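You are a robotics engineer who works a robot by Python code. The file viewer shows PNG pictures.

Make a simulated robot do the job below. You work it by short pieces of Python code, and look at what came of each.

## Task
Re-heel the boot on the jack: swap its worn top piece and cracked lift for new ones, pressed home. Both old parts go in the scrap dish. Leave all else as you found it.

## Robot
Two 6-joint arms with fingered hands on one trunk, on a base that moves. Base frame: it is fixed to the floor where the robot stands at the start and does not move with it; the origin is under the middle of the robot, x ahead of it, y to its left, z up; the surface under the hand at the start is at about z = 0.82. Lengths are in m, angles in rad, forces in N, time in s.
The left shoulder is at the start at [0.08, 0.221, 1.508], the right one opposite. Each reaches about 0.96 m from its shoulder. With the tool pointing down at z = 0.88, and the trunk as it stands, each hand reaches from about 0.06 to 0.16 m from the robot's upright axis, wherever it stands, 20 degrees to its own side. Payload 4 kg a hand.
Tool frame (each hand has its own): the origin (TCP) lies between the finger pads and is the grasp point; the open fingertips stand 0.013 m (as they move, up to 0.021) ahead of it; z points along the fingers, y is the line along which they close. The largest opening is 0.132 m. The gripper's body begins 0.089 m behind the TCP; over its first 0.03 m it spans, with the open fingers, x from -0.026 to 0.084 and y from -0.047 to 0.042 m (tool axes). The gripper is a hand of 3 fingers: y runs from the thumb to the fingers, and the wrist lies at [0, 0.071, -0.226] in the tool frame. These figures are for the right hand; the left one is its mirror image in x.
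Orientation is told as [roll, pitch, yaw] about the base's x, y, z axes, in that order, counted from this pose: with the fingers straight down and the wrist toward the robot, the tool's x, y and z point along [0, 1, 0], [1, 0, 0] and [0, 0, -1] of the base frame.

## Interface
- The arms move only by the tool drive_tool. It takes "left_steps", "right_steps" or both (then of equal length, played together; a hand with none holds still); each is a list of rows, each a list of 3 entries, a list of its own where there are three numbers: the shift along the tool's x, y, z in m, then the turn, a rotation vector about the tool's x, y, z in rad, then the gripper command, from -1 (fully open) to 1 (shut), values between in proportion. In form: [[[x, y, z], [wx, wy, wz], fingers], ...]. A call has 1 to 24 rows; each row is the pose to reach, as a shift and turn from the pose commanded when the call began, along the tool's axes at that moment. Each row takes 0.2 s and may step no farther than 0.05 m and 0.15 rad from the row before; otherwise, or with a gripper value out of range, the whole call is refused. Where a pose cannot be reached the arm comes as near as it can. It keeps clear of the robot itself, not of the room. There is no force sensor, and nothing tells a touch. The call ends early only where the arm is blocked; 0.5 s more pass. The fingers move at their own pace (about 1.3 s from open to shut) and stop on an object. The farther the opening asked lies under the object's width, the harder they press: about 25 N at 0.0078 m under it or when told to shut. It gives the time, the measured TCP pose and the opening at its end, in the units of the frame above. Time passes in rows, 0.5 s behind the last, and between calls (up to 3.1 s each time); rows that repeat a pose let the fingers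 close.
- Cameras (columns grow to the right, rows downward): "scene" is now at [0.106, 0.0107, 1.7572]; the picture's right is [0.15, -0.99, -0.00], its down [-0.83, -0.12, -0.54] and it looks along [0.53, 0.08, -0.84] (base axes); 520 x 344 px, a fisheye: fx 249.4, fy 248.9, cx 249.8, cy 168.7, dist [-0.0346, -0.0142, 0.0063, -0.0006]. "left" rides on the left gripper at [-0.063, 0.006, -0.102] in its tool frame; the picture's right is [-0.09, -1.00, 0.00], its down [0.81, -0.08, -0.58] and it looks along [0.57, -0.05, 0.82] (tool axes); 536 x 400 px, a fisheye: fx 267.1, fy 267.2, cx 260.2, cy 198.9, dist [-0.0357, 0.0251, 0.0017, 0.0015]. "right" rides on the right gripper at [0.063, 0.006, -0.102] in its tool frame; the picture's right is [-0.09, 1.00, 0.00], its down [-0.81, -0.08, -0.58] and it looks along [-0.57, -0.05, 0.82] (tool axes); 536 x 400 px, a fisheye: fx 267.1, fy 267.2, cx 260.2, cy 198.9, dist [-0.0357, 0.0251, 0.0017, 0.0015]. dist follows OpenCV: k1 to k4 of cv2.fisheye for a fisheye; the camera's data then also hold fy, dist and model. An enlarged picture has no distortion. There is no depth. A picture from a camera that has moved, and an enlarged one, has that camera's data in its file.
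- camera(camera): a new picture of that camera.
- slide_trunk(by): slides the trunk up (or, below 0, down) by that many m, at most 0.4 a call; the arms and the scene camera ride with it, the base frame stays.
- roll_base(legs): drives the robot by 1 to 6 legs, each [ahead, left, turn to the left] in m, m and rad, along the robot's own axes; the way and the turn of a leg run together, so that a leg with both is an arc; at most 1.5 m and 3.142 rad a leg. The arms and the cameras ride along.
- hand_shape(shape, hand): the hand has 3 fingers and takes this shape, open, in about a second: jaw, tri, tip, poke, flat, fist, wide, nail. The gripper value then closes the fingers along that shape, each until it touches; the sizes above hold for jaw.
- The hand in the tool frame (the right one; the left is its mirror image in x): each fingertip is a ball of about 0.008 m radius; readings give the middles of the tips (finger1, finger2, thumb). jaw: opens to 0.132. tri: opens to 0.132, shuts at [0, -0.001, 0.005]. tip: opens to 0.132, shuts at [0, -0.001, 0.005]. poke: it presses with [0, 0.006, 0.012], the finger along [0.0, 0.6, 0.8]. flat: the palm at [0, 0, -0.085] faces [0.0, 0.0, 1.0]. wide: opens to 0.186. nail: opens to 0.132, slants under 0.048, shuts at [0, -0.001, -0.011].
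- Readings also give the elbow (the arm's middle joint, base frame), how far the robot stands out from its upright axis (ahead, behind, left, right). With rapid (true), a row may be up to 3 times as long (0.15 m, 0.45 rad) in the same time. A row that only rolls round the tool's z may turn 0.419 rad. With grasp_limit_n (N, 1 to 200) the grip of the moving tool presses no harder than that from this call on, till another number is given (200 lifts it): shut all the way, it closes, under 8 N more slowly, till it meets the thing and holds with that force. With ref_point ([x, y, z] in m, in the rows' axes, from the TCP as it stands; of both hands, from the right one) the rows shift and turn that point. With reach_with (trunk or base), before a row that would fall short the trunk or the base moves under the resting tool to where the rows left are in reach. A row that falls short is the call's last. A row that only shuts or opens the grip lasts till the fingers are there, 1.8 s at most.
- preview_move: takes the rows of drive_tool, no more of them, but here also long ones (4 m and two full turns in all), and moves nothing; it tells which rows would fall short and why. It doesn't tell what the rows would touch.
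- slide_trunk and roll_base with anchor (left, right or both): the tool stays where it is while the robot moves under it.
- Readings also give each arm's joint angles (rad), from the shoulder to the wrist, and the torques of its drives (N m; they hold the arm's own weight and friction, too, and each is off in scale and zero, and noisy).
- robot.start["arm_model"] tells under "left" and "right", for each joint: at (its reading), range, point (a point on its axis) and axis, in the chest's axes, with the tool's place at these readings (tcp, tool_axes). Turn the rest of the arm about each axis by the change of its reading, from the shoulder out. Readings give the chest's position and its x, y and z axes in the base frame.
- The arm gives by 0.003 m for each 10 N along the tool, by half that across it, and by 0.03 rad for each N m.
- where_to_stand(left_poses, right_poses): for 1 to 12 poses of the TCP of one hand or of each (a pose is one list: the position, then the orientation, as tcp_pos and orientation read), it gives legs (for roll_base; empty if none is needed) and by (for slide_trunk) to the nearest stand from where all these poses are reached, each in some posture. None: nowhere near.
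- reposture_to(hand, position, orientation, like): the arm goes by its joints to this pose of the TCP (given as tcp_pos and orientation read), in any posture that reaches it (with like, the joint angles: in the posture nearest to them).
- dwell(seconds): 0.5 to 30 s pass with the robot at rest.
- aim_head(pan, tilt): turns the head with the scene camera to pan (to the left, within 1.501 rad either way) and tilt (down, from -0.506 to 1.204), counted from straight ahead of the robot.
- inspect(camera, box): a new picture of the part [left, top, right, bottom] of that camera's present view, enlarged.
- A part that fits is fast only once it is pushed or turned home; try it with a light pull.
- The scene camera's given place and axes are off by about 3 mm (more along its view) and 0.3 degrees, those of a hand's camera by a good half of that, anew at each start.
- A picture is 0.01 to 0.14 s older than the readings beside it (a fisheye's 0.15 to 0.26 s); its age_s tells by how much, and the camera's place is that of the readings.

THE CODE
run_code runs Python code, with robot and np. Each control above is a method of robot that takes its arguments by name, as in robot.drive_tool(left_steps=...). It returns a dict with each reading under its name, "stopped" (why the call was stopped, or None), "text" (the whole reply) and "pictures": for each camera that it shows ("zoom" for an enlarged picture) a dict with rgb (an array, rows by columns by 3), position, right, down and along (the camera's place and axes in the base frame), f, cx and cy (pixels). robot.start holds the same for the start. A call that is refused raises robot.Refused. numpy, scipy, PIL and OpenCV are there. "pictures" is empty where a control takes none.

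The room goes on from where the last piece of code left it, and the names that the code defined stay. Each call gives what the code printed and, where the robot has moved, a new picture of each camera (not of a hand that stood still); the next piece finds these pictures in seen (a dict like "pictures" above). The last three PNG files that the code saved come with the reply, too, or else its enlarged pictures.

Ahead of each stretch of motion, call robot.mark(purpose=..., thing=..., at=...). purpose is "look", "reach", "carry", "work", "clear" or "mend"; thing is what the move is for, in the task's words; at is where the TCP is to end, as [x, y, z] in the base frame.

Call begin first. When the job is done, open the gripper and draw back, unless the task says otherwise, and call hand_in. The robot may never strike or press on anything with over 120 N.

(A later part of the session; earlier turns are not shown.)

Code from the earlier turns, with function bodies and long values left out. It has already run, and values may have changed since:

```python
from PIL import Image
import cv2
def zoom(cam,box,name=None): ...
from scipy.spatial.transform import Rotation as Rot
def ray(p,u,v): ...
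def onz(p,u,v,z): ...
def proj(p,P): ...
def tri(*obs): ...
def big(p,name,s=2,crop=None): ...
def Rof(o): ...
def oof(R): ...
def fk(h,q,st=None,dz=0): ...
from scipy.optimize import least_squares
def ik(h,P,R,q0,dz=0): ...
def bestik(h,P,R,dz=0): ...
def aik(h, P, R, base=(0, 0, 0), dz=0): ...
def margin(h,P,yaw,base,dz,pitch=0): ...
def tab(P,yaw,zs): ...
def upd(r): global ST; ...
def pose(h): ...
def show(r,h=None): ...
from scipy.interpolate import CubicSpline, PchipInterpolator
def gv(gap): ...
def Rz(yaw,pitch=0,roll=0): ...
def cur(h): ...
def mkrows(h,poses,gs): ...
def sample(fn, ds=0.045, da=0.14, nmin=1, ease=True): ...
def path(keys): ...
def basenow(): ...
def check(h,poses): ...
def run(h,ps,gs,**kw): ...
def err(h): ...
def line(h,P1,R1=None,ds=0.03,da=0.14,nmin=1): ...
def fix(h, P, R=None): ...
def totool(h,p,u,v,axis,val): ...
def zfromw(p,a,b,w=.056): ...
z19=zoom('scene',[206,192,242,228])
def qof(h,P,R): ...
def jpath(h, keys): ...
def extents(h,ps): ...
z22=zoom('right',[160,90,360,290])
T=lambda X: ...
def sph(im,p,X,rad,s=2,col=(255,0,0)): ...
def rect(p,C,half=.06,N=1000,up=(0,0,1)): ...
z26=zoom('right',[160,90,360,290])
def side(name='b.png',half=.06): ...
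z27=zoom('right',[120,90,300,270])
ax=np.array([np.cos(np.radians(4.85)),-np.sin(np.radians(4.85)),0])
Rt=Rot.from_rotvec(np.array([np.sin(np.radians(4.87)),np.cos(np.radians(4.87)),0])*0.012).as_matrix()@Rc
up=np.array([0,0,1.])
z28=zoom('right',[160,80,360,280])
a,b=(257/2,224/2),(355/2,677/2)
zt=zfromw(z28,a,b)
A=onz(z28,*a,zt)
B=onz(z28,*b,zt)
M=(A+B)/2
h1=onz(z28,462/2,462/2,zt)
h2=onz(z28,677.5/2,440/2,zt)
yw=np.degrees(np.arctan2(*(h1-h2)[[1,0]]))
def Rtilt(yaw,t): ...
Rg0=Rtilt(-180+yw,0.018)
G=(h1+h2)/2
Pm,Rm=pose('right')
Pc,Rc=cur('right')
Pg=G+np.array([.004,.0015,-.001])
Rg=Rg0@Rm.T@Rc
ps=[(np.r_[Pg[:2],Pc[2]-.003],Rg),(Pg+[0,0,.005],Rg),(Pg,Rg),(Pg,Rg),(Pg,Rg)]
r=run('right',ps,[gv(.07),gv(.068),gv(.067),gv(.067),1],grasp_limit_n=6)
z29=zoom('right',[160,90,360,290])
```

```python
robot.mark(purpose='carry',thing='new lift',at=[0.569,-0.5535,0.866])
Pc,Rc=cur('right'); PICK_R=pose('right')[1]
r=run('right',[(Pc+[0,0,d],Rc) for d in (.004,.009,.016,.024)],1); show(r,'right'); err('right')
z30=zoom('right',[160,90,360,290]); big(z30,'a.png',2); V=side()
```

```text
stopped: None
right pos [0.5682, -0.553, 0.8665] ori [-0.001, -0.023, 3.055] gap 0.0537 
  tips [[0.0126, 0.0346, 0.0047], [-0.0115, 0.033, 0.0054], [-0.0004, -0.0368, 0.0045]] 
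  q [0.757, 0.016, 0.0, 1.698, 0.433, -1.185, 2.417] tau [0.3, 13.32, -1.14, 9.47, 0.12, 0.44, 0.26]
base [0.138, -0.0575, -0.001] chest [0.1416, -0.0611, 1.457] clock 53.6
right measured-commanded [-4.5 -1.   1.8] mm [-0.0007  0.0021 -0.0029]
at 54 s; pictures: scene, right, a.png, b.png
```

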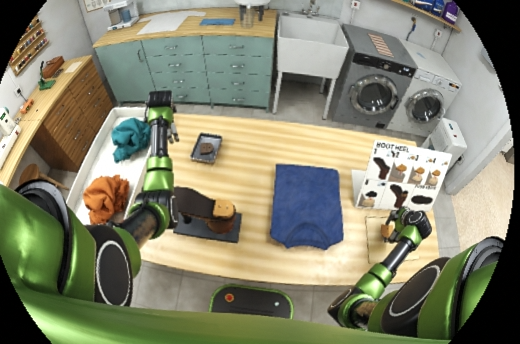

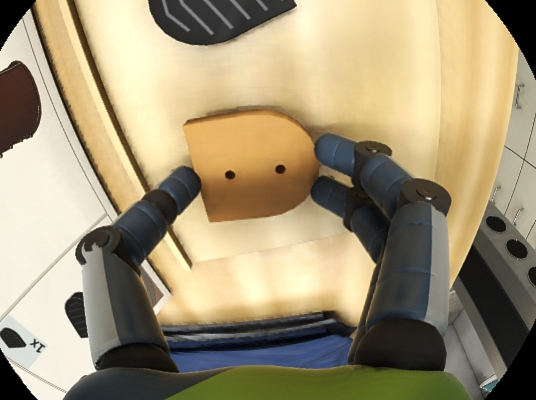

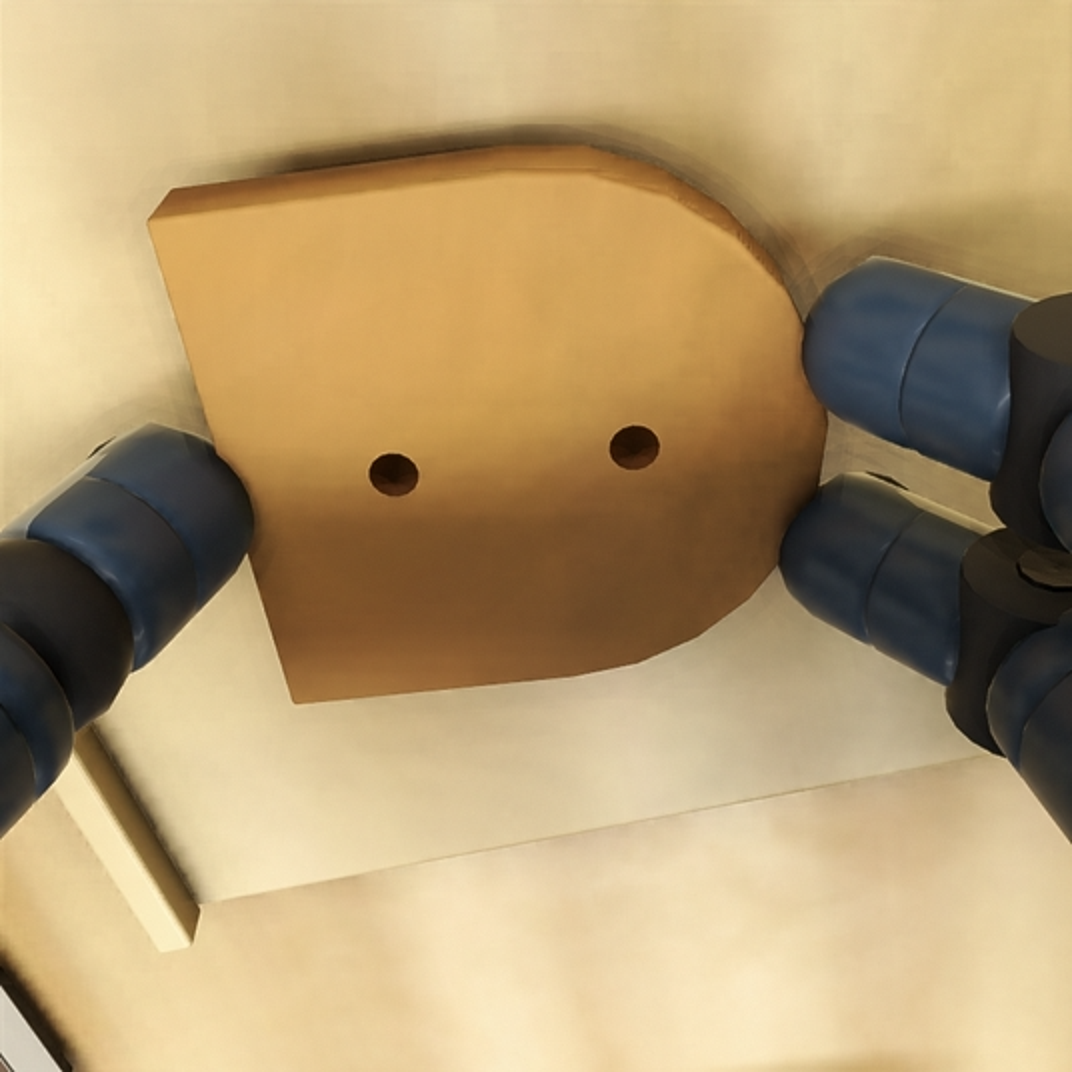

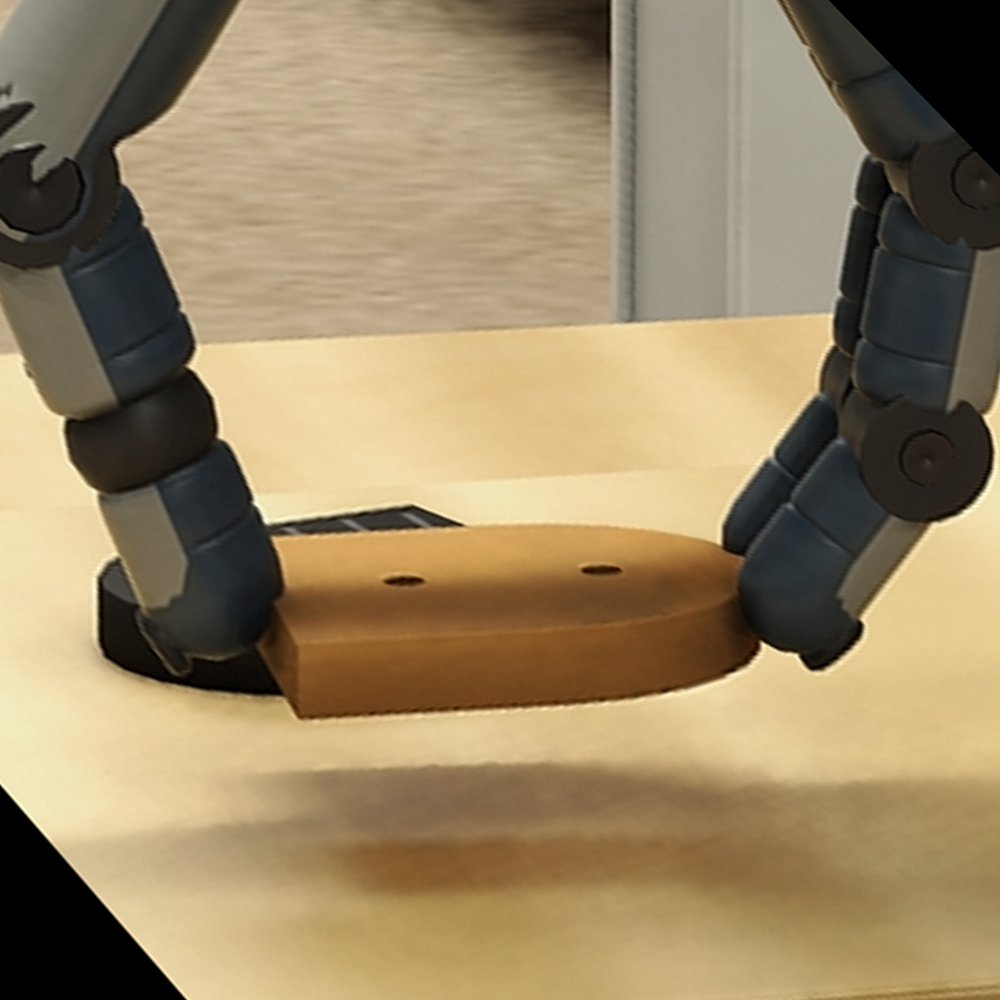

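```python
def inhand(p,a,b,feats,n_tool):
    # plane with the given normal (tool frame), placed so that the breast corners are 56 mm apart
    P,R=pose('right'); n=R@n_tool; o=np.array(p['position'])
    def on(uv,D):
        _,d=ray(p,*uv); return o+d*D/(d@-n)
    D=0.1*0.056/np.linalg.norm(on(a,.1)-on(b,.1))
    return [R.T@(on(x,D)-P) for x in [a,b]+feats]
nT=PICK_R.T@np.array([0,0,1.])
hh=lambda *a:[(x/2,y/2) for x,y in a]
F=inhand(z30,*hh((148,221),(295,704)),hh((394,474.5),(634.5,447)),nT); print([(f*1000).round(1) for f in F],np.linalg.norm(F[2]-F[3]))
def Rheel(axis_tool,n_tool,yaw):
    a=axis_tool-(axis_tool@n_tool)*n_tool; a/=np.linalg.norm(a); Bt=np.array([a,np.cross(n_tool,a),n_tool]).T
    c,s=np.cos(np.radians(yaw)),np.sin(np.radians(yaw)); return np.array([[c,s,0],[-s,c,0],[0,0,1]]).T@Bt.T
RH=Rheel(F[2]-F[3],nT,91.5); print(oof(RH))
Pc,Rc=cur('right'); Pm,Rm=pose('right'); RHc=RH@Rm.T@Rc
w=Rot.from_matrix(RHc@Rc.T).as_rotvec()
f=PchipInterpolator([0,.22,.5,.8,1],np.array([list(Pc)+[0],[.56,-.47,.95,.1],[.53,-.28,1.03,.36],[.505,-.07,1.056,.75],[.496,.056,1.054,1]]))
fn=lambda s:(f(s)[:3],Rot.from_rotvec(w*f(s)[3]).as_matrix()@Rc)
ps=sample(fn,ds=.036,da=.11); print(len(ps)); check('right',ps[::2]+ps[-1:])
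print(robot.preview_move(right_steps=mkrows('right',ps,[1]*len(ps)))['text'])
```

```text
[array([ 28.2, -34.4,   8.5]), array([-27.7, -32.6,   8.3]), array([  0.6, -16.8,   8.7]), array([1.3, 7.4, 9.2])] 0.024188789467077247
[ 0.003  -0.019  -1.5719]
21
[ 0.571 -0.542  0.881] [ 0.73  0.01  0.    1.75  0.42 -1.23  2.45] 0.204
[ 0.564 -0.496  0.93 ] [ 0.66 -0.05  0.    1.97  0.42 -1.38  2.49] 0.26
[ 0.555 -0.44   0.969] [ 0.55 -0.11  0.    2.15  0.42 -1.49  2.53] 0.311
[ 0.545 -0.378  0.999] [ 0.41 -0.17  0.    2.29  0.41 -1.57  2.57] 0.355
[ 0.535 -0.315  1.022] [ 0.23 -0.2   0.    2.4   0.4  -1.63  2.62] 0.387
[ 0.526 -0.248  1.036] [ 0.02 -0.21  0.    2.45  0.37 -1.66  2.67] 0.405
[ 0.517 -0.181  1.047] [-0.21 -0.17  0.    2.46  0.36 -1.69  2.7 ] 0.407
[ 0.509 -0.116  1.054] [-0.4  -0.1   0.    2.42  0.37 -1.72  2.7 ] 0.394
[ 0.503 -0.05   1.056] [-0.57 -0.01  0.    2.33  0.4  -1.73  2.68] 0.366
[0.498 0.014 1.055] [-0.7   0.09  0.    2.2   0.44 -1.73  2.61] 0.328
[0.496 0.056 1.054] [-0.77  0.17  0.    2.1   0.47 -1.73  2.55] 0.297
[0.496 0.056 1.054] [-0.77  0.17  0.    2.1   0.47 -1.73  2.55] 0.297
every row is in reach
right fingertips at the last pose, as now bent (base frame): [[0.504, 0.02, 1.051], [0.48, 0.022, 1.05], [0.492, 0.092, 1.05]]
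at 54 s; pictures: scene
```

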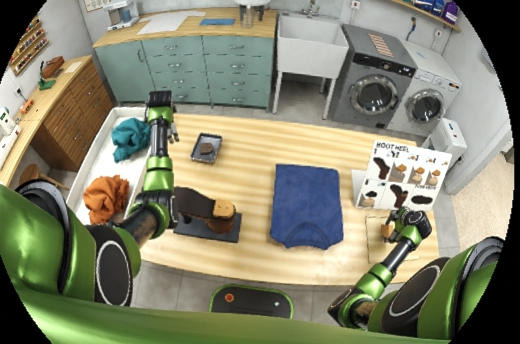

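```python
robot.mark(purpose='carry',thing='new lift',at=[0.492,0.055,1.055])
r=run('right',ps,1); show(r,'right'); err('right')
z31=zoom('right',[160,90,360,290]); big(z31,'a.png',2)
z32=zoom('right',[160,10,290,140]); big(z32,'b.png',2)
z33=zoom('scene',[206,192,242,228]); big(z33,'c.png',1.5)
```

```text
stopped: None
right pos [0.4908, 0.0551, 1.0536] ori [-0.001, -0.018, -1.57] gap 0.0533 
  tips [[0.012, 0.0339, 0.0056], [-0.0115, 0.033, 0.0054], [-0.0004, -0.0368, 0.0045]] 
  q [-0.78, 0.15, 0.0, 2.114, 0.469, -1.728, 2.555] tau [1.11, 14.46, -0.28, 8.51, 0.22, 0.44, 0.1]
base [0.138, -0.0575, -0.001] chest [0.1416, -0.059, 1.4583] clock 59.1
right measured-commanded [-5.2 -0.9 -0.4] mm [-0.001   0.0031 -0.0011]
at 59 s; pictures: scene, right, a.png, b.png, c.png
```

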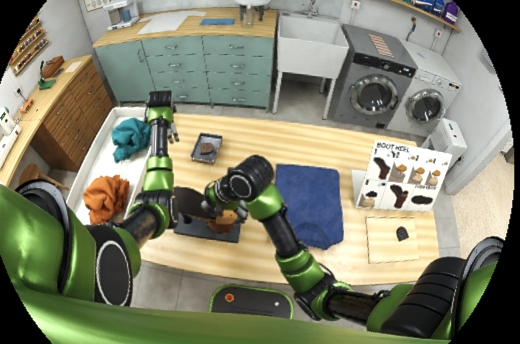

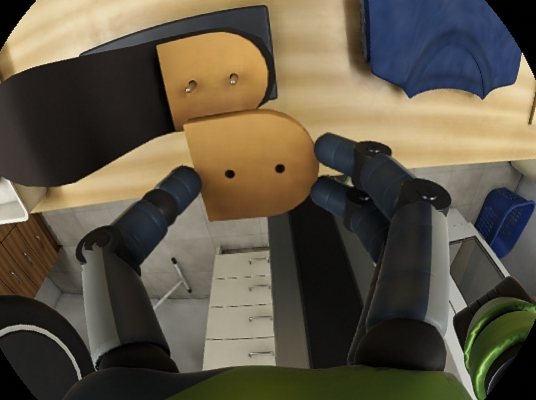

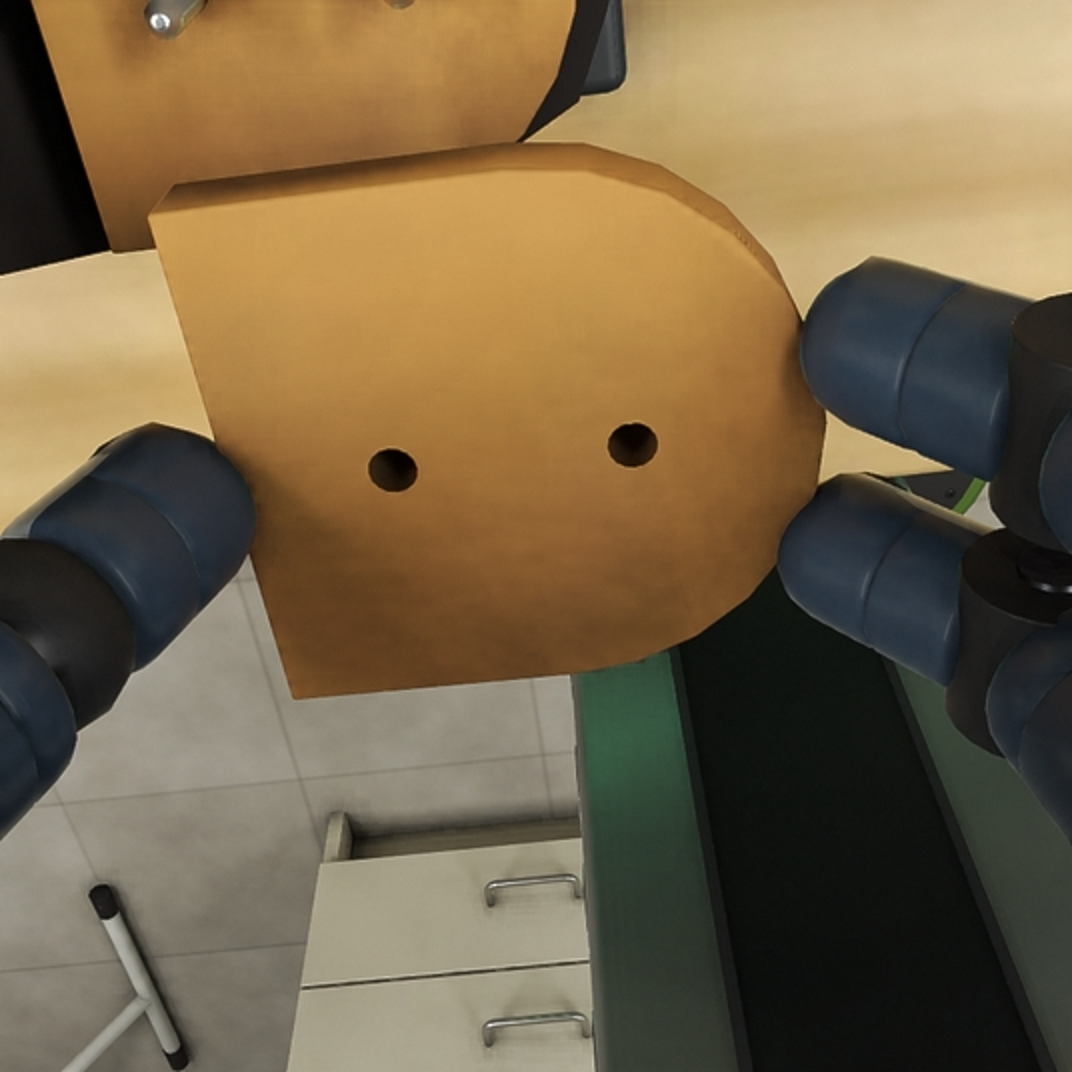

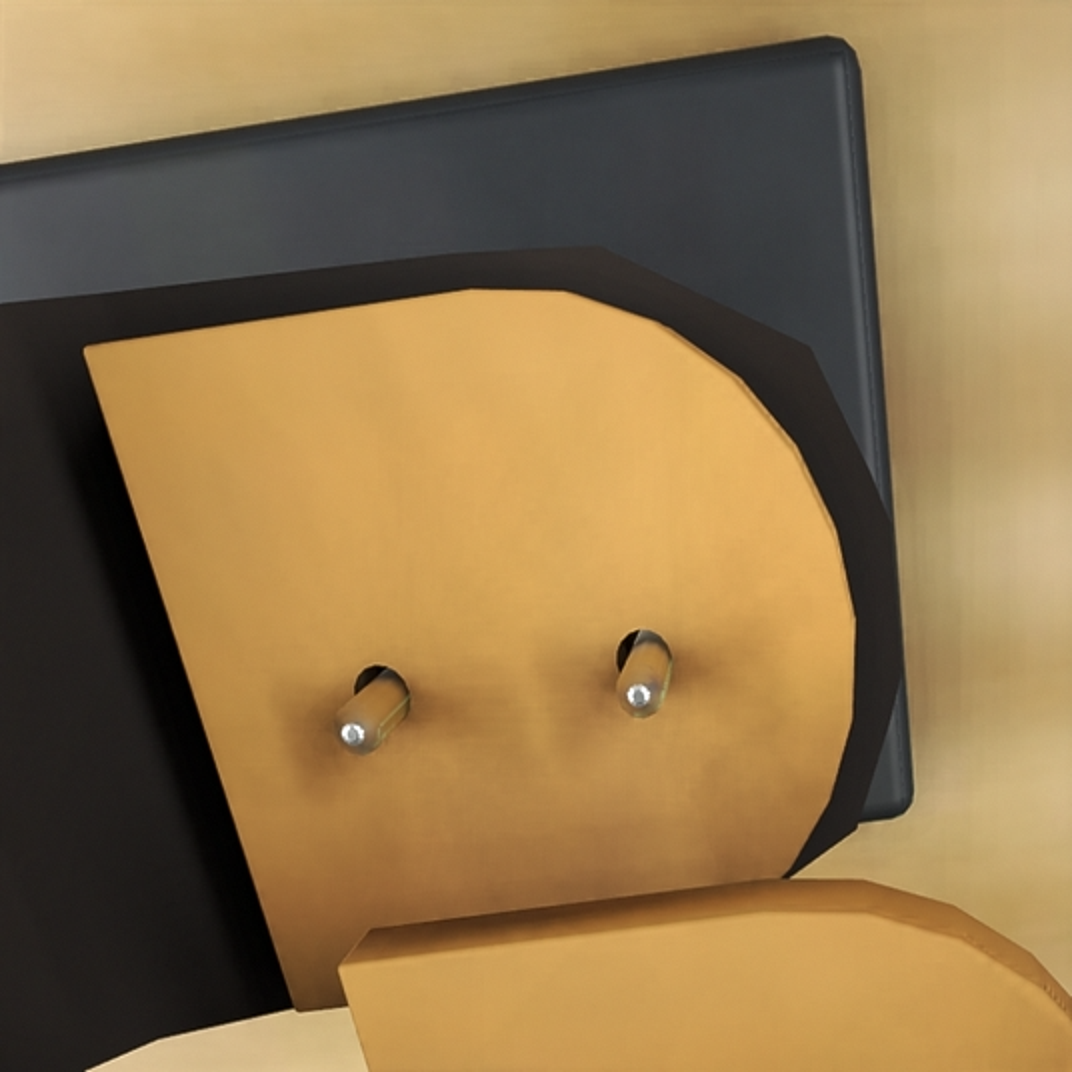

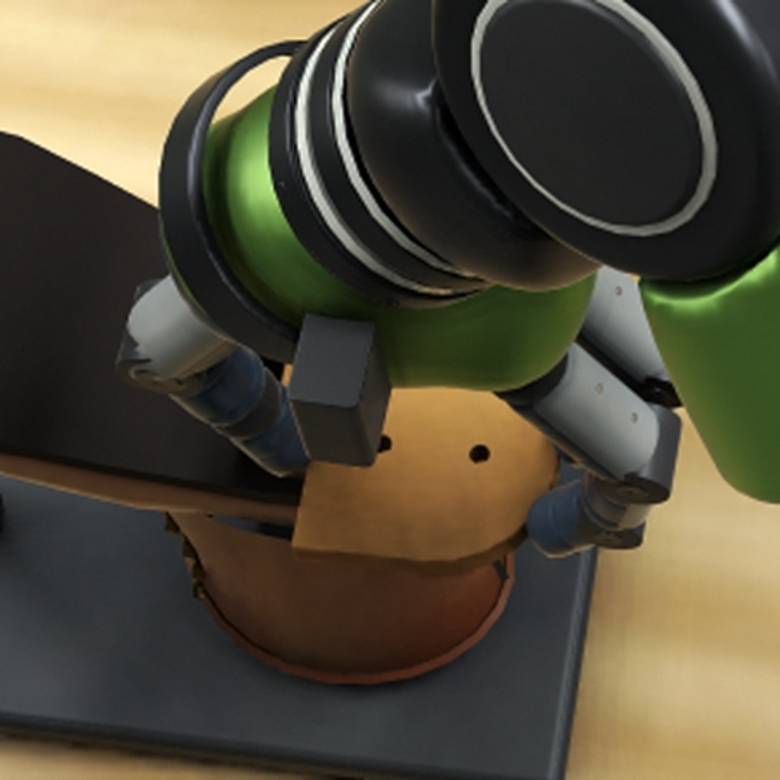

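```python
def pnp(p,obj,uv,X0,R0_,fixn=False):
    obj=np.array(obj,float); uv=np.array(uv,float)
    def f(x):
        w=np.r_[0,0,x[3]] if fixn else x[3:6]
        Rr=R0_@Rot.from_rotvec(w).as_matrix()
        return np.concatenate([proj(p,x[:3]+Rr@o)-u for o,u in zip(obj,uv)])
    s=least_squares(f,np.r_[X0,np.zeros(1 if fixn else 3)],x_scale=.001); x=s.x
    return x[:3],R0_@Rot.from_rotvec(np.r_[0,0,x[3]] if fixn else x[3:6]).as_matrix(),np.abs(s.fun).max()
# part frame: origin midway between the holes on the top face, x toward the breast, z up
cA=[.029,-.028,0]; cB=[.029,.028,0]; H1=[.012,0,0]; H2=[-.012,0,0]
Rp=Rot.from_euler('z',91.5,degrees=True).as_matrix()
for fx in (True,False):
    X,Rr,e=pnp(z32,[cA,cB,H1,H2],hh((83,348),(296,1012),(382,691),(644,656)),[.534,.077,1.005],Rp,fx); print('heel',X,Rot.from_matrix(Rr).as_euler('xyz',degrees=True).round(2),e)
    if fx: XH=X
    X,Rr,e=pnp(z31,[cA,cB,H1,H2],hh((148,217),(293,699),(393,470),(633,444.5)),[.49,.06,1.045],Rp,fx); print('held',X,Rot.from_matrix(Rr).as_euler('xyz',degrees=True).round(2),e)
    if fx: XL,RL=X,Rr
for dzp in (.014,.015):
    t1=onz(z32,352/2,734/2,XH[2]+dzp); t2=onz(z32,638/2,696/2,XH[2]+dzp); print(dzp,t1,t2,(t1+t2)/2,np.linalg.norm(t1-t2),np.degrees(np.arctan2(*(t1-t2)[[1,0]])))
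b1=onz(z32,386/2,694/2,XH[2]); b2=onz(z32,649/2,656/2,XH[2]); print('pin feet',b1,b2)
print('tips by scene+hand',tri((z32,352/2,734/2),(z19,461/2,447/2)),tri((z32,638/2,696/2),(z19,584/2,462/2)))
```

```text
heel [0.5329 0.0767 1.0039] [ 0.    0.   91.65] 0.6266366660697145
held [0.4934 0.0567 1.0449] [ 0.    0.   91.41] 0.8124840596248077
heel [0.5329 0.0767 1.0036] [ 0.61 -0.41 91.69] 0.5475162536570792
held [0.4934 0.0568 1.0451] [ 0.55  1.3  91.78] 0.5363424180722518
0.014 [0.5317 0.0886 1.0179] [0.5324 0.0643 1.0179] [0.5321 0.0764 1.0179] 0.02430927653412176 91.48174534983355
0.015 [0.5319 0.0883 1.0189] [0.5325 0.0642 1.0189] [0.5322 0.0763 1.0189] 0.024133550677795247 91.48174534983332
pin feet [0.5324 0.0885 1.0039] [0.5332 0.0642 1.0039]
tips by scene+hand (array([0.5324, 0.0866, 1.0219]), [0.0009, 0.0009]) (array([0.533 , 0.063 , 1.0209]), [0.001, 0.001])
at 59 s; pictures: none, as the robot has not moved
```

```python
for p,uv in ((z29,((146,221),(293,703),(393,475),(633.5,447))),(z30,((148,221),(295,704),(394,474.5),(634.5,447)))):
    X,Rr,e=pnp(p,[cA,cB,H1,H2],hh(*uv),[.57,-.553,.84],Rot.from_euler('z',-5,degrees=True).as_matrix()); print(X,Rot.from_matrix(Rr).as_euler('xyz',degrees=True).round(2),e)
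PIN=np.array([.5325,.0764,1.0188])
Pc,Rc=cur('right'); d=np.r_[PIN[:2]-XL[:2],-0.0135]
dR=Rot.from_rotvec([0.008,0,0]).as_matrix(); Pm,Rm=pose('right')
d=d-((dR@(XL-Pm))-(XL-Pm))
P1=Pc+d; R1=dR@Rc
robot.mark(purpose='carry',thing='new lift',at=list(map(float,Pm+d)))
ps=[(Pc+d*[.25,.25,.05],Rc),(Pc+d*[.65,.65,.3],R1),(Pc+d*[.93,.93,.65],R1),(P1,R1),(P1,R1)]
r=run('right',ps,1); show(r,'right'); err('right')
z34=zoom('right',[165,70,345,250]); big(z34,'a.png',2)
z35=zoom('scene',[210,197,240,227]); big(z35,'b.png',2)
```

```text
[ 0.5735 -0.5531  0.8361] [ 0.17  0.89 -3.28] 0.5405773468432642
[ 0.5726 -0.5544  0.8576] [ 0.72  1.52 -2.93] 0.5912090248664867
stopped: None
right pos [0.5304, 0.0753, 1.043] ori [0.005, -0.007, -1.569] gap 0.0533 
  tips [[0.012, 0.0339, 0.0056], [-0.0115, 0.033, 0.0054], [-0.0004, -0.0368, 0.0045]] 
  q [-0.747, 0.225, 0.0, 1.97, 0.485, -1.669, 2.496] tau [-0.05, 16.89, -0.42, 8.52, 0.08, 0.55, 0.11]
base [0.138, -0.0575, -0.001] chest [0.1417, -0.0589, 1.4583] clock 60.3
right measured-commanded [-4.7 -0.3  2.5] mm [ 0.002  -0.0029 -0.    ]
at 60 s; pictures: scene, right, a.png, b.png
```

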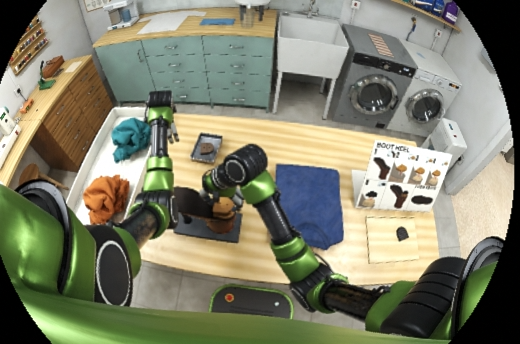

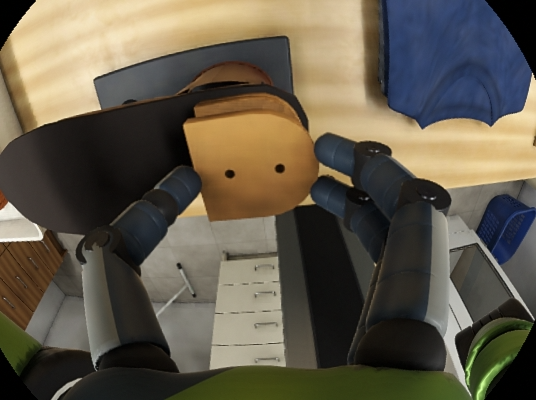

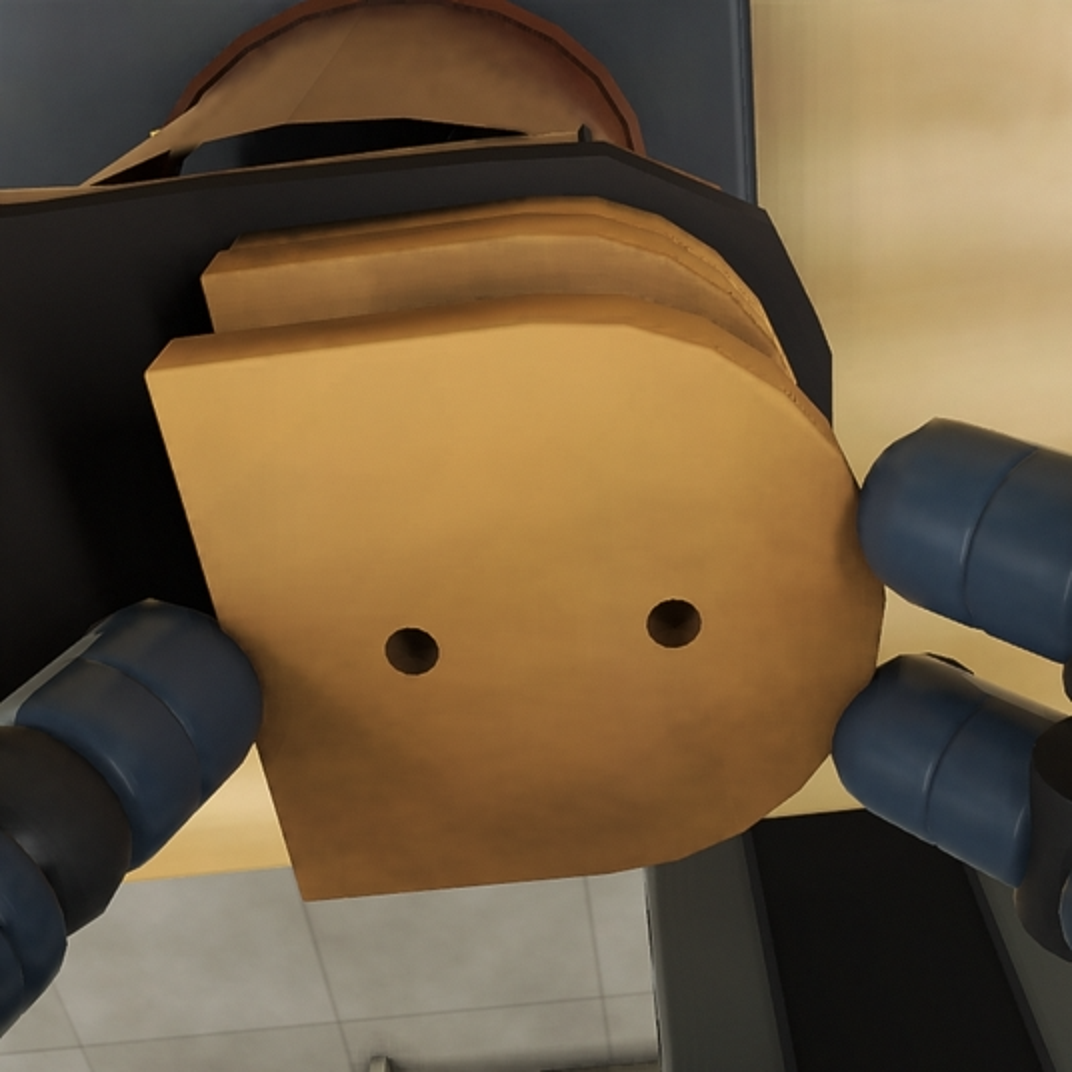

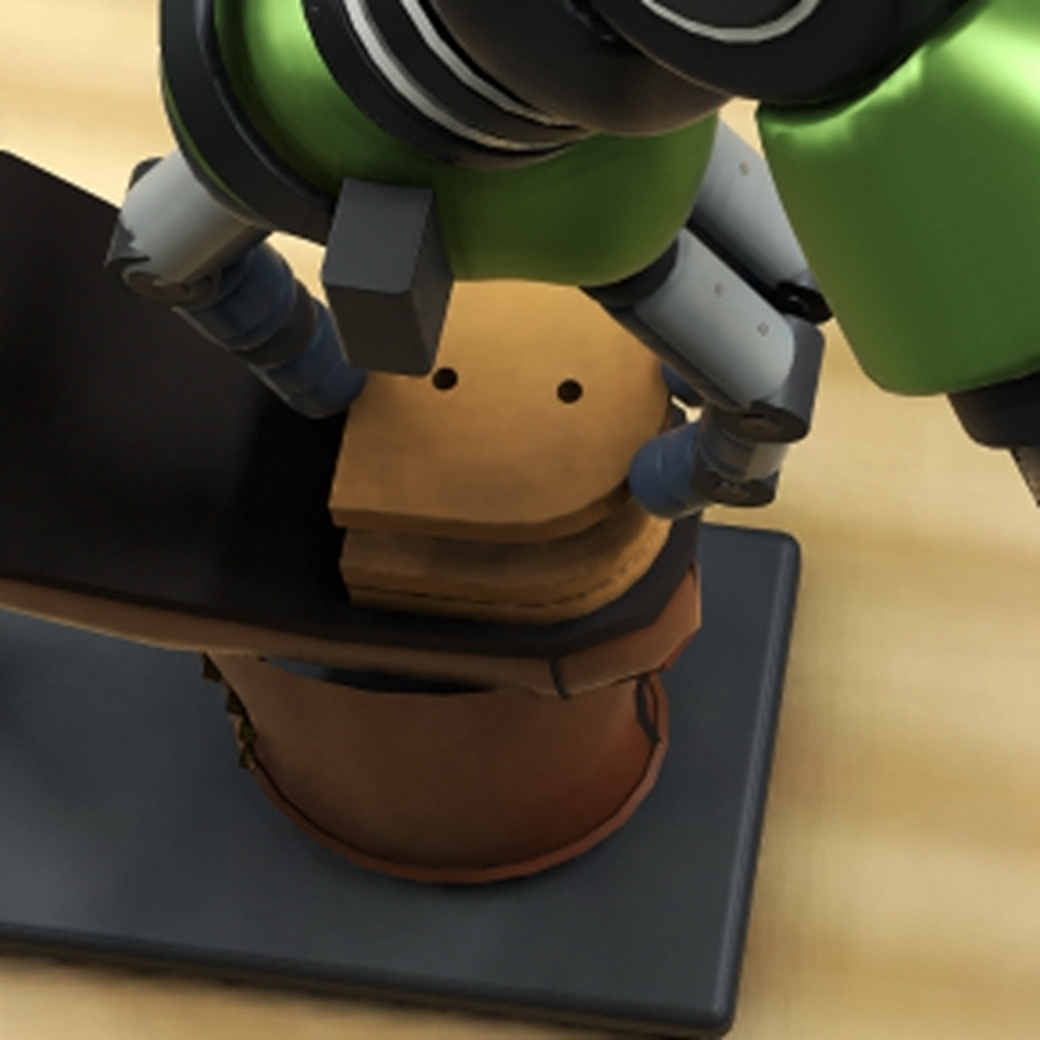

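```python
ang=np.radians(np.arange(-90,-271,-15))
OUT=np.array([[.029,-.028,0]]+[[-.003+.028*np.cos(a),.028*np.sin(a),0] for a in ang]+[[.029,.028,0]])
def draw(im,p,X,Rr,s,col,dz=0,pts=OUT):
    for o in pts:
        uv=proj(p,X+Rr@(np.array(o)+[0,0,dz]))*s+(s-1)/2*0; cv2.circle(im,(int(round(uv[0])),int(round(uv[1]))),2,col,-1)
XL,RL,e=pnp(z34,[cA,cB,H1,H2],hh((145,374),(303,901),(412,651),(674,623)),[.53,.076,1.035],Rp,True); print('held',XL,Rot.from_matrix(RL).as_euler('xyz',degrees=True),e)
X_,R_,e=pnp(z34,[cA,cB,H1,H2],hh((145,374),(303,901),(412,651),(674,623)),[.53,.076,1.035],Rp,False); print('held6',X_,Rot.from_matrix(R_).as_euler('xyz',degrees=True),e)
RHl=Rot.from_euler('z',91.65,degrees=True).as_matrix()
im=cv2.resize(z34['rgb'],None,fx=2,fy=2,interpolation=cv2.INTER_CUBIC)
draw(im,z34,XL,RL,2,(255,0,0)); draw(im,z34,XL,RL,2,(255,0,255),-.0095); draw(im,z34,XH,RHl,2,(0,0,255)); draw(im,z34,XH,RHl,2,(0,255,255),-.0095)
Image.fromarray(im[150:560,110:930]).resize((1640,820),Image.BICUBIC).save('a.png')
print('corner A of lower lift',onz(z34,201/2,277/2,XH[2]),'expected',XH+RHl@np.array(cA))
print('scene: held holes',onz(z35,445/2,378/2,XL[2]),onz(z35,569/2,391/2,XL[2]),'corner',onz(z35,330/2,509/2,XL[2]),' lower corner',onz(z35,340/2,568/2,XH[2]),'pins(z19)',onz(z19,461/2,447/2,1.0188),onz(z19,584/2,462/2,1.0188),onz(z19,354/2,598/2,XH[2]))
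```

```text
held [0.5329 0.0779 1.033 ] [ 0.      0.     91.4278] 0.8049263931839619
held6 [0.5329 0.078  1.0331] [ 0.3264  0.8949 91.6739] 0.6042487321269334
corner A of lower lift [0.5603 0.1092 1.0039] expected [0.56   0.1065 1.0039]
scene: held holes [0.5342 0.0856 1.033 ] [0.5351 0.0619 1.033 ] corner [0.5051 0.101  1.033 ]  lower corner [0.505  0.1028 1.0039] pins(z19) [0.5335 0.0863 1.0188] [0.5339 0.0623 1.0188] [0.506  0.1028 1.0039]
at 60 s; pictures: a.png
```

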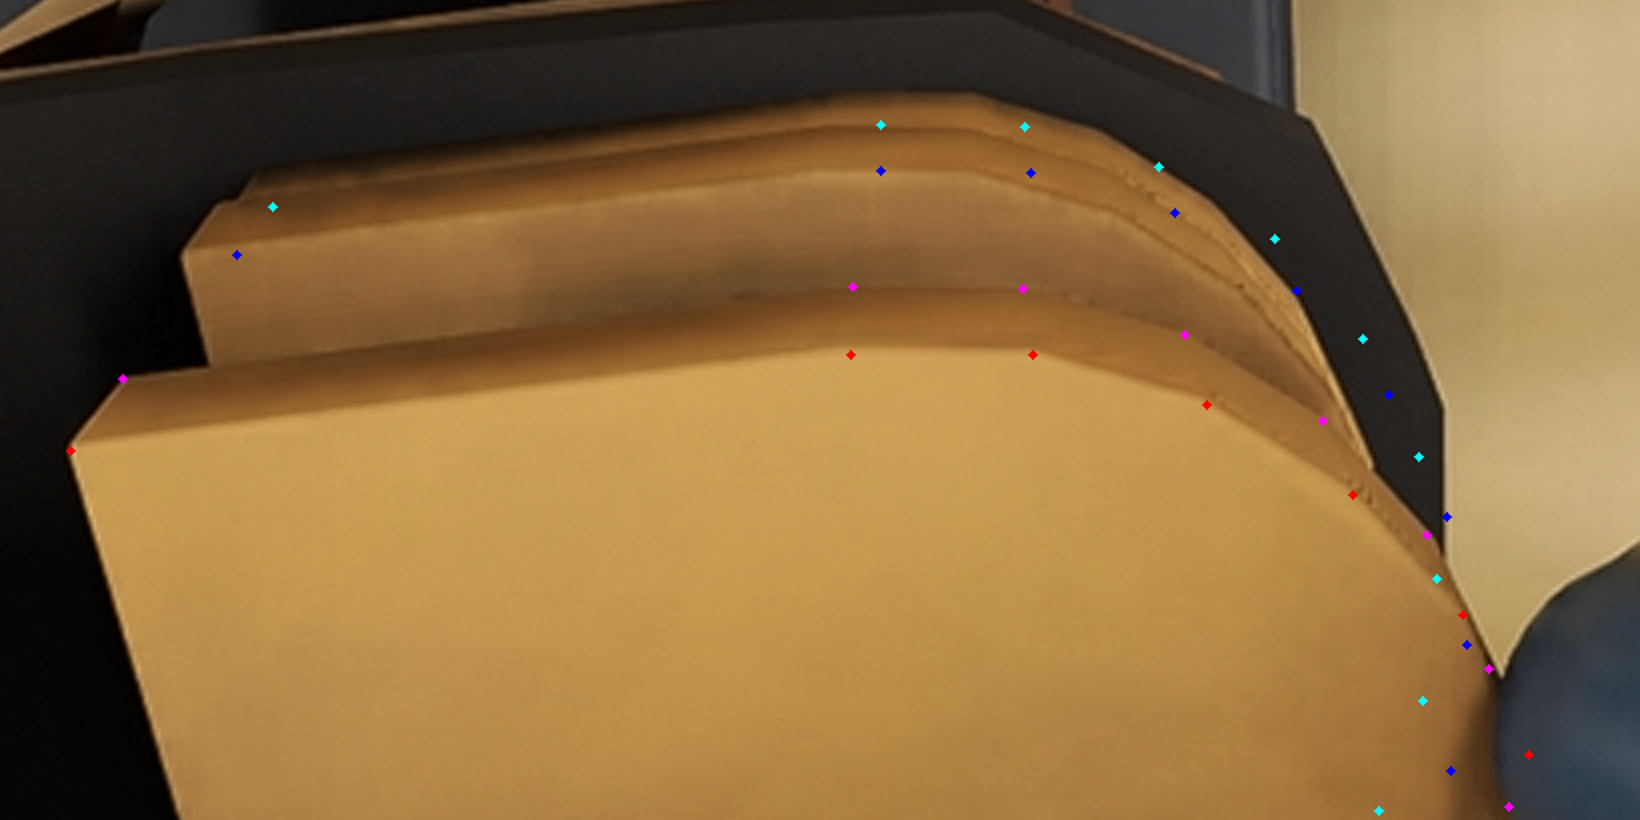

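```python
from scipy.ndimage import map_coordinates, gaussian_filter
def projN(p,P):
    q=np.atleast_2d(P)-p['position']; z=q@p['along']
    return np.c_[p['cx']+p['f']*(q@p['right'])/z,p['cy']+p['f']*(q@p['down'])/z]
def edgefit(p,segs,X,yaw,free=(0,1,2,3),rng=(5,3,2),zprior=None,tilt=None,step=.001):
    # segs: list of (a,b) in the part frame. Returns X,yaw,rms and the edge points found
    g=gaussian_filter(p['rgb'].astype(float),(0.7,0.7,0)); pts=[];tan=[]
    for a,b in segs:
        a=np.array(a,float);b=np.array(b,float); n=max(2,int(np.linalg.norm(b-a)/step))
        for t in np.linspace(.15,.85,n): pts.append(a+t*(b-a)); tan.append((b-a)/np.linalg.norm(b-a))
    pts=np.array(pts);tan=np.array(tan); x=np.r_[X,np.radians(yaw),0,0]; free=list(free)
    RR=lambda x:Rot.from_euler('xyz',[x[4],x[5],x[3]]).as_matrix()
    for k in rng:
        Rr=RR(x); u=projN(p,x[:3]+pts@Rr.T); t=projN(p,x[:3]+(pts+tan*1e-4)@Rr.T)-u; t/=np.linalg.norm(t,axis=1)[:,None]; nn=np.c_[-t[:,1],t[:,0]]
        s=np.arange(-k-.5,k+.51,.125); Q=u[:,None]+s[None,:,None]*nn[:,None]
        I=np.stack([sum(map_coordinates(g[...,c],[Q[...,1]+o*t[:,1:2],Q[...,0]+o*t[:,0:1]],order=3,mode='nearest') for o in (-1.5,0,1.5)) for c in range(3)],-1)
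        G=np.linalg.norm(I[:,8:]-I[:,:-8],axis=2); E=u+s[4:-4][G.argmax(1)][:,None]*nn
        def f(v):
            y=x.copy(); y[free]=v; rr=((projN(p,y[:3]+pts@RR(y).T)-E)*nn).sum(1)
            return rr if zprior is None else np.r_[rr,(y[2]-zprior[0])/zprior[1]]
        so=least_squares(f,x[free],loss='soft_l1',f_scale=.4,x_scale=.001); x[free]=so.x
    return x[:3],np.degrees(x[3:]),float(np.median(np.abs(so.fun))),E
def lerp(a,b,t): return np.array(a)*(1-t)+np.array(b)*t
def seg(i,j,dz=0): return [(OUT[k]+[0,0,dz],OUT[k+1]+[0,0,dz]) for k in range(i,j)]
def brs(t0,t1,dz=0): return [(lerp(OUT[0],OUT[-1],t0)+[0,0,dz],lerp(OUT[0],OUT[-1],t1)+[0,0,dz])]
def dots(p,Es,name,crop=None,s=3):
    im=cv2.resize(p['rgb'],None,fx=s,fy=s,interpolation=cv2.INTER_CUBIC)
    for E,col in zip(Es,[(255,0,0),(0,0,255),(0,255,0)]):
        for e in E: cv2.circle(im,(int(round((e[0]+.5)*s-.5)),int(round((e[1]+.5)*s-.5))),1,col,-1)
    if crop: im=im[crop[1]*s:crop[3]*s,crop[0]*s:crop[2]*s]
    Image.fromarray(im).save(name)
HELD=seg(0,4)+seg(10,14)+brs(0,.4)+brs(.68,1)
a=edgefit(z34,HELD,XL,91.4); print('held',a[:3])
b=edgefit(z34,seg(0,5)+brs(0,.07),XH+[.0003,.0027,0],91.65); print('low',b[:3])
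b2=edgefit(z34,seg(0,5)+brs(0,.07),XH+[.0003,.0027,0],91.65,free=(0,1,3)); print('low zfix',b2[:3])
dots(z34,[a[3],b[3]],'a.png',(50,80,470,470))
c=edgefit(z32,seg(0,9)+brs(0,1),XH,91.65); print('low before',c[:3])
```

```text
held (array([0.5334, 0.0778, 1.0338]), array([91.3794,  0.    ,  0.    ]), 0.25582996282079085)
low (array([0.5335, 0.0794, 1.0054]), array([91.054,  0.   ,  0.   ]), 0.14322717692874132)
low zfix (array([0.5332, 0.0796, 1.0039]), array([91.2892,  0.    ,  0.    ]), 0.2474328830396823)
low before (array([0.5329, 0.0764, 1.0052]), array([91.5335,  0.    ,  0.    ]), 0.12006331927259453)
at 60 s; pictures: a.png
```

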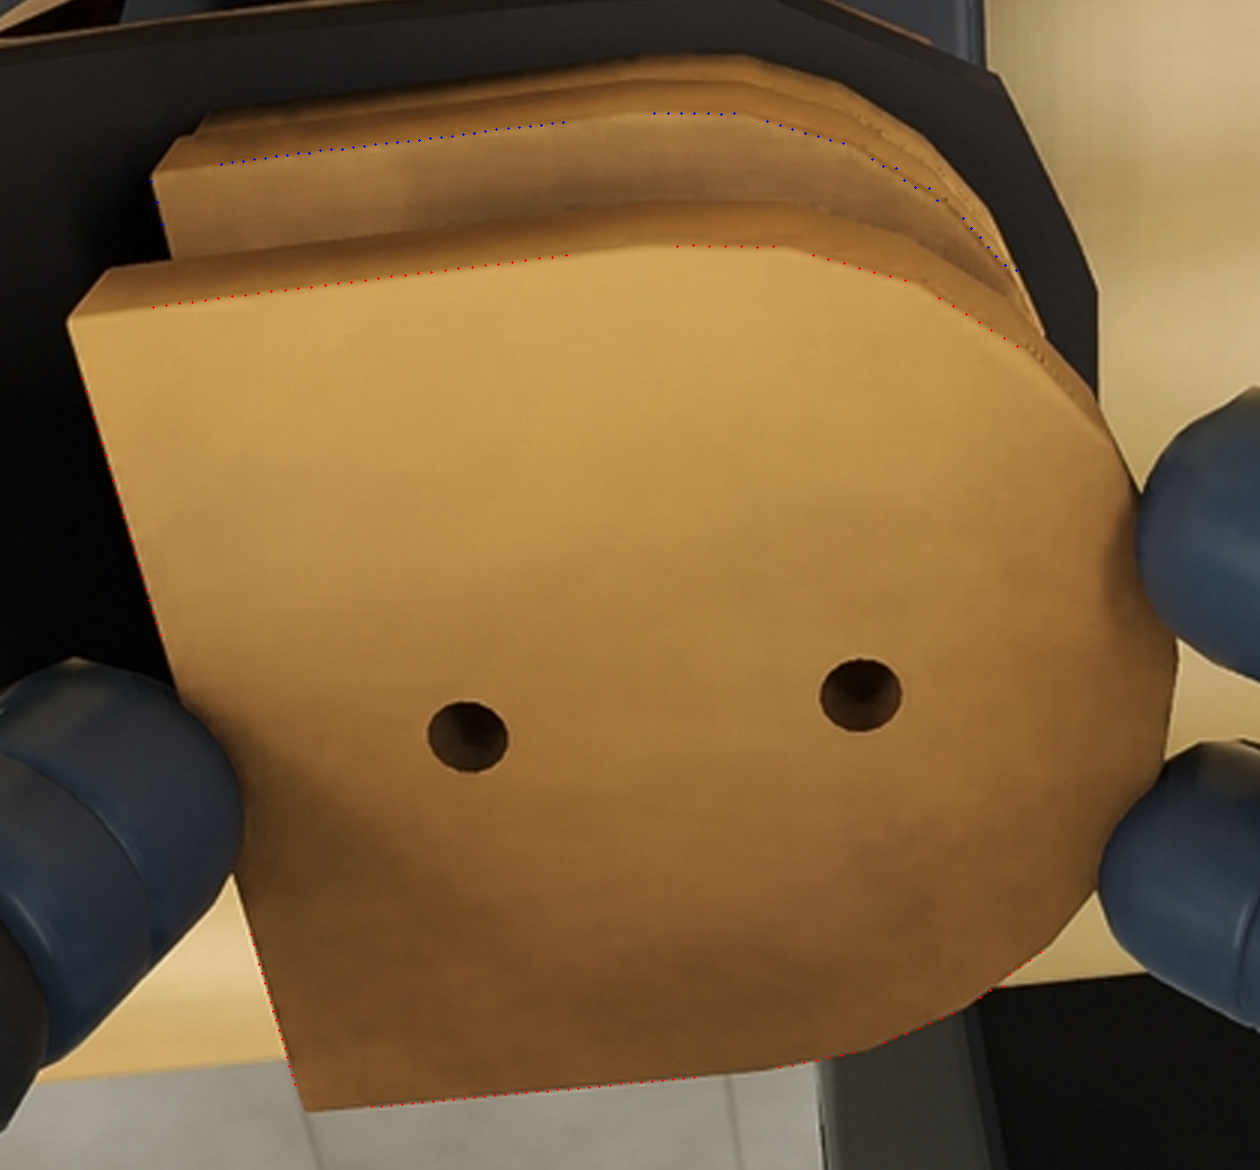

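```python
robot.mark(purpose='carry',thing='new lift',at=[0.530,0.0765,1.024])
Pc,Rc=cur('right'); P1=Pc+[-.0003,.0013,0]; R1=Rot.from_euler('z',-.25,degrees=True).as_matrix()@Rc
ps=[(P1+[0,0,d],R1) for d in (-.001,-.003,-.006,-.009)]
r=run('right',ps,1); show(r,'right'); err('right')
z36=zoom('right',[165,70,345,250]); big(z36,'a.png',2)
z37=zoom('scene',[210,197,240,227]); big(z37,'b.png',2)
Pm,Rm=pose('right')
a=edgefit(z36,HELD,a[0]+[0,.0013,-.009]+(Pm-np.array([0.5304,0.0753,1.043])-[0,.0013,-.009]),91.3,rng=(7,4,2)); print('held',a[:3])
b=edgefit(z36,seg(0,4)+brs(0,.04),np.r_[a[0][:2],1.0054],91.3,rng=(5,3,2),zprior=(1.0054,.001)); print('low',b[:3])
dots(z36,[a[3],b[3]],'c.png',(50,80,470,470))
```

```text
stopped: None
right pos [0.5305, 0.0752, 1.0329] ori [0.005, -0.009, -1.569] gap 0.0534 
  tips [[0.0122, 0.0353, 0.0056], [-0.0115, 0.033, 0.0054], [-0.0004, -0.0368, 0.0045]] 
  q [-0.749, 0.216, 0.0, 1.953, 0.483, -1.646, 2.485] tau [0.45, 17.1, -0.96, 8.31, -0.14, 0.73, -0.09]
base [0.138, -0.0575, -0.001] chest [0.1413, -0.0589, 1.4582] clock 61.7
right measured-commanded [-4.3 -1.7  1.4] mm [-0.     -0.0029  0.0043]
held (array([0.5352, 0.0786, 1.0271]), array([91.1158,  0.    ,  0.    ]), 0.5865637483819963)
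low (array([0.5343, 0.0784, 1.0051]), array([92.5206,  0.    ,  0.    ]), 0.2875169354562014)
at 62 s; pictures: scene, right, a.png, b.png, c.png
```

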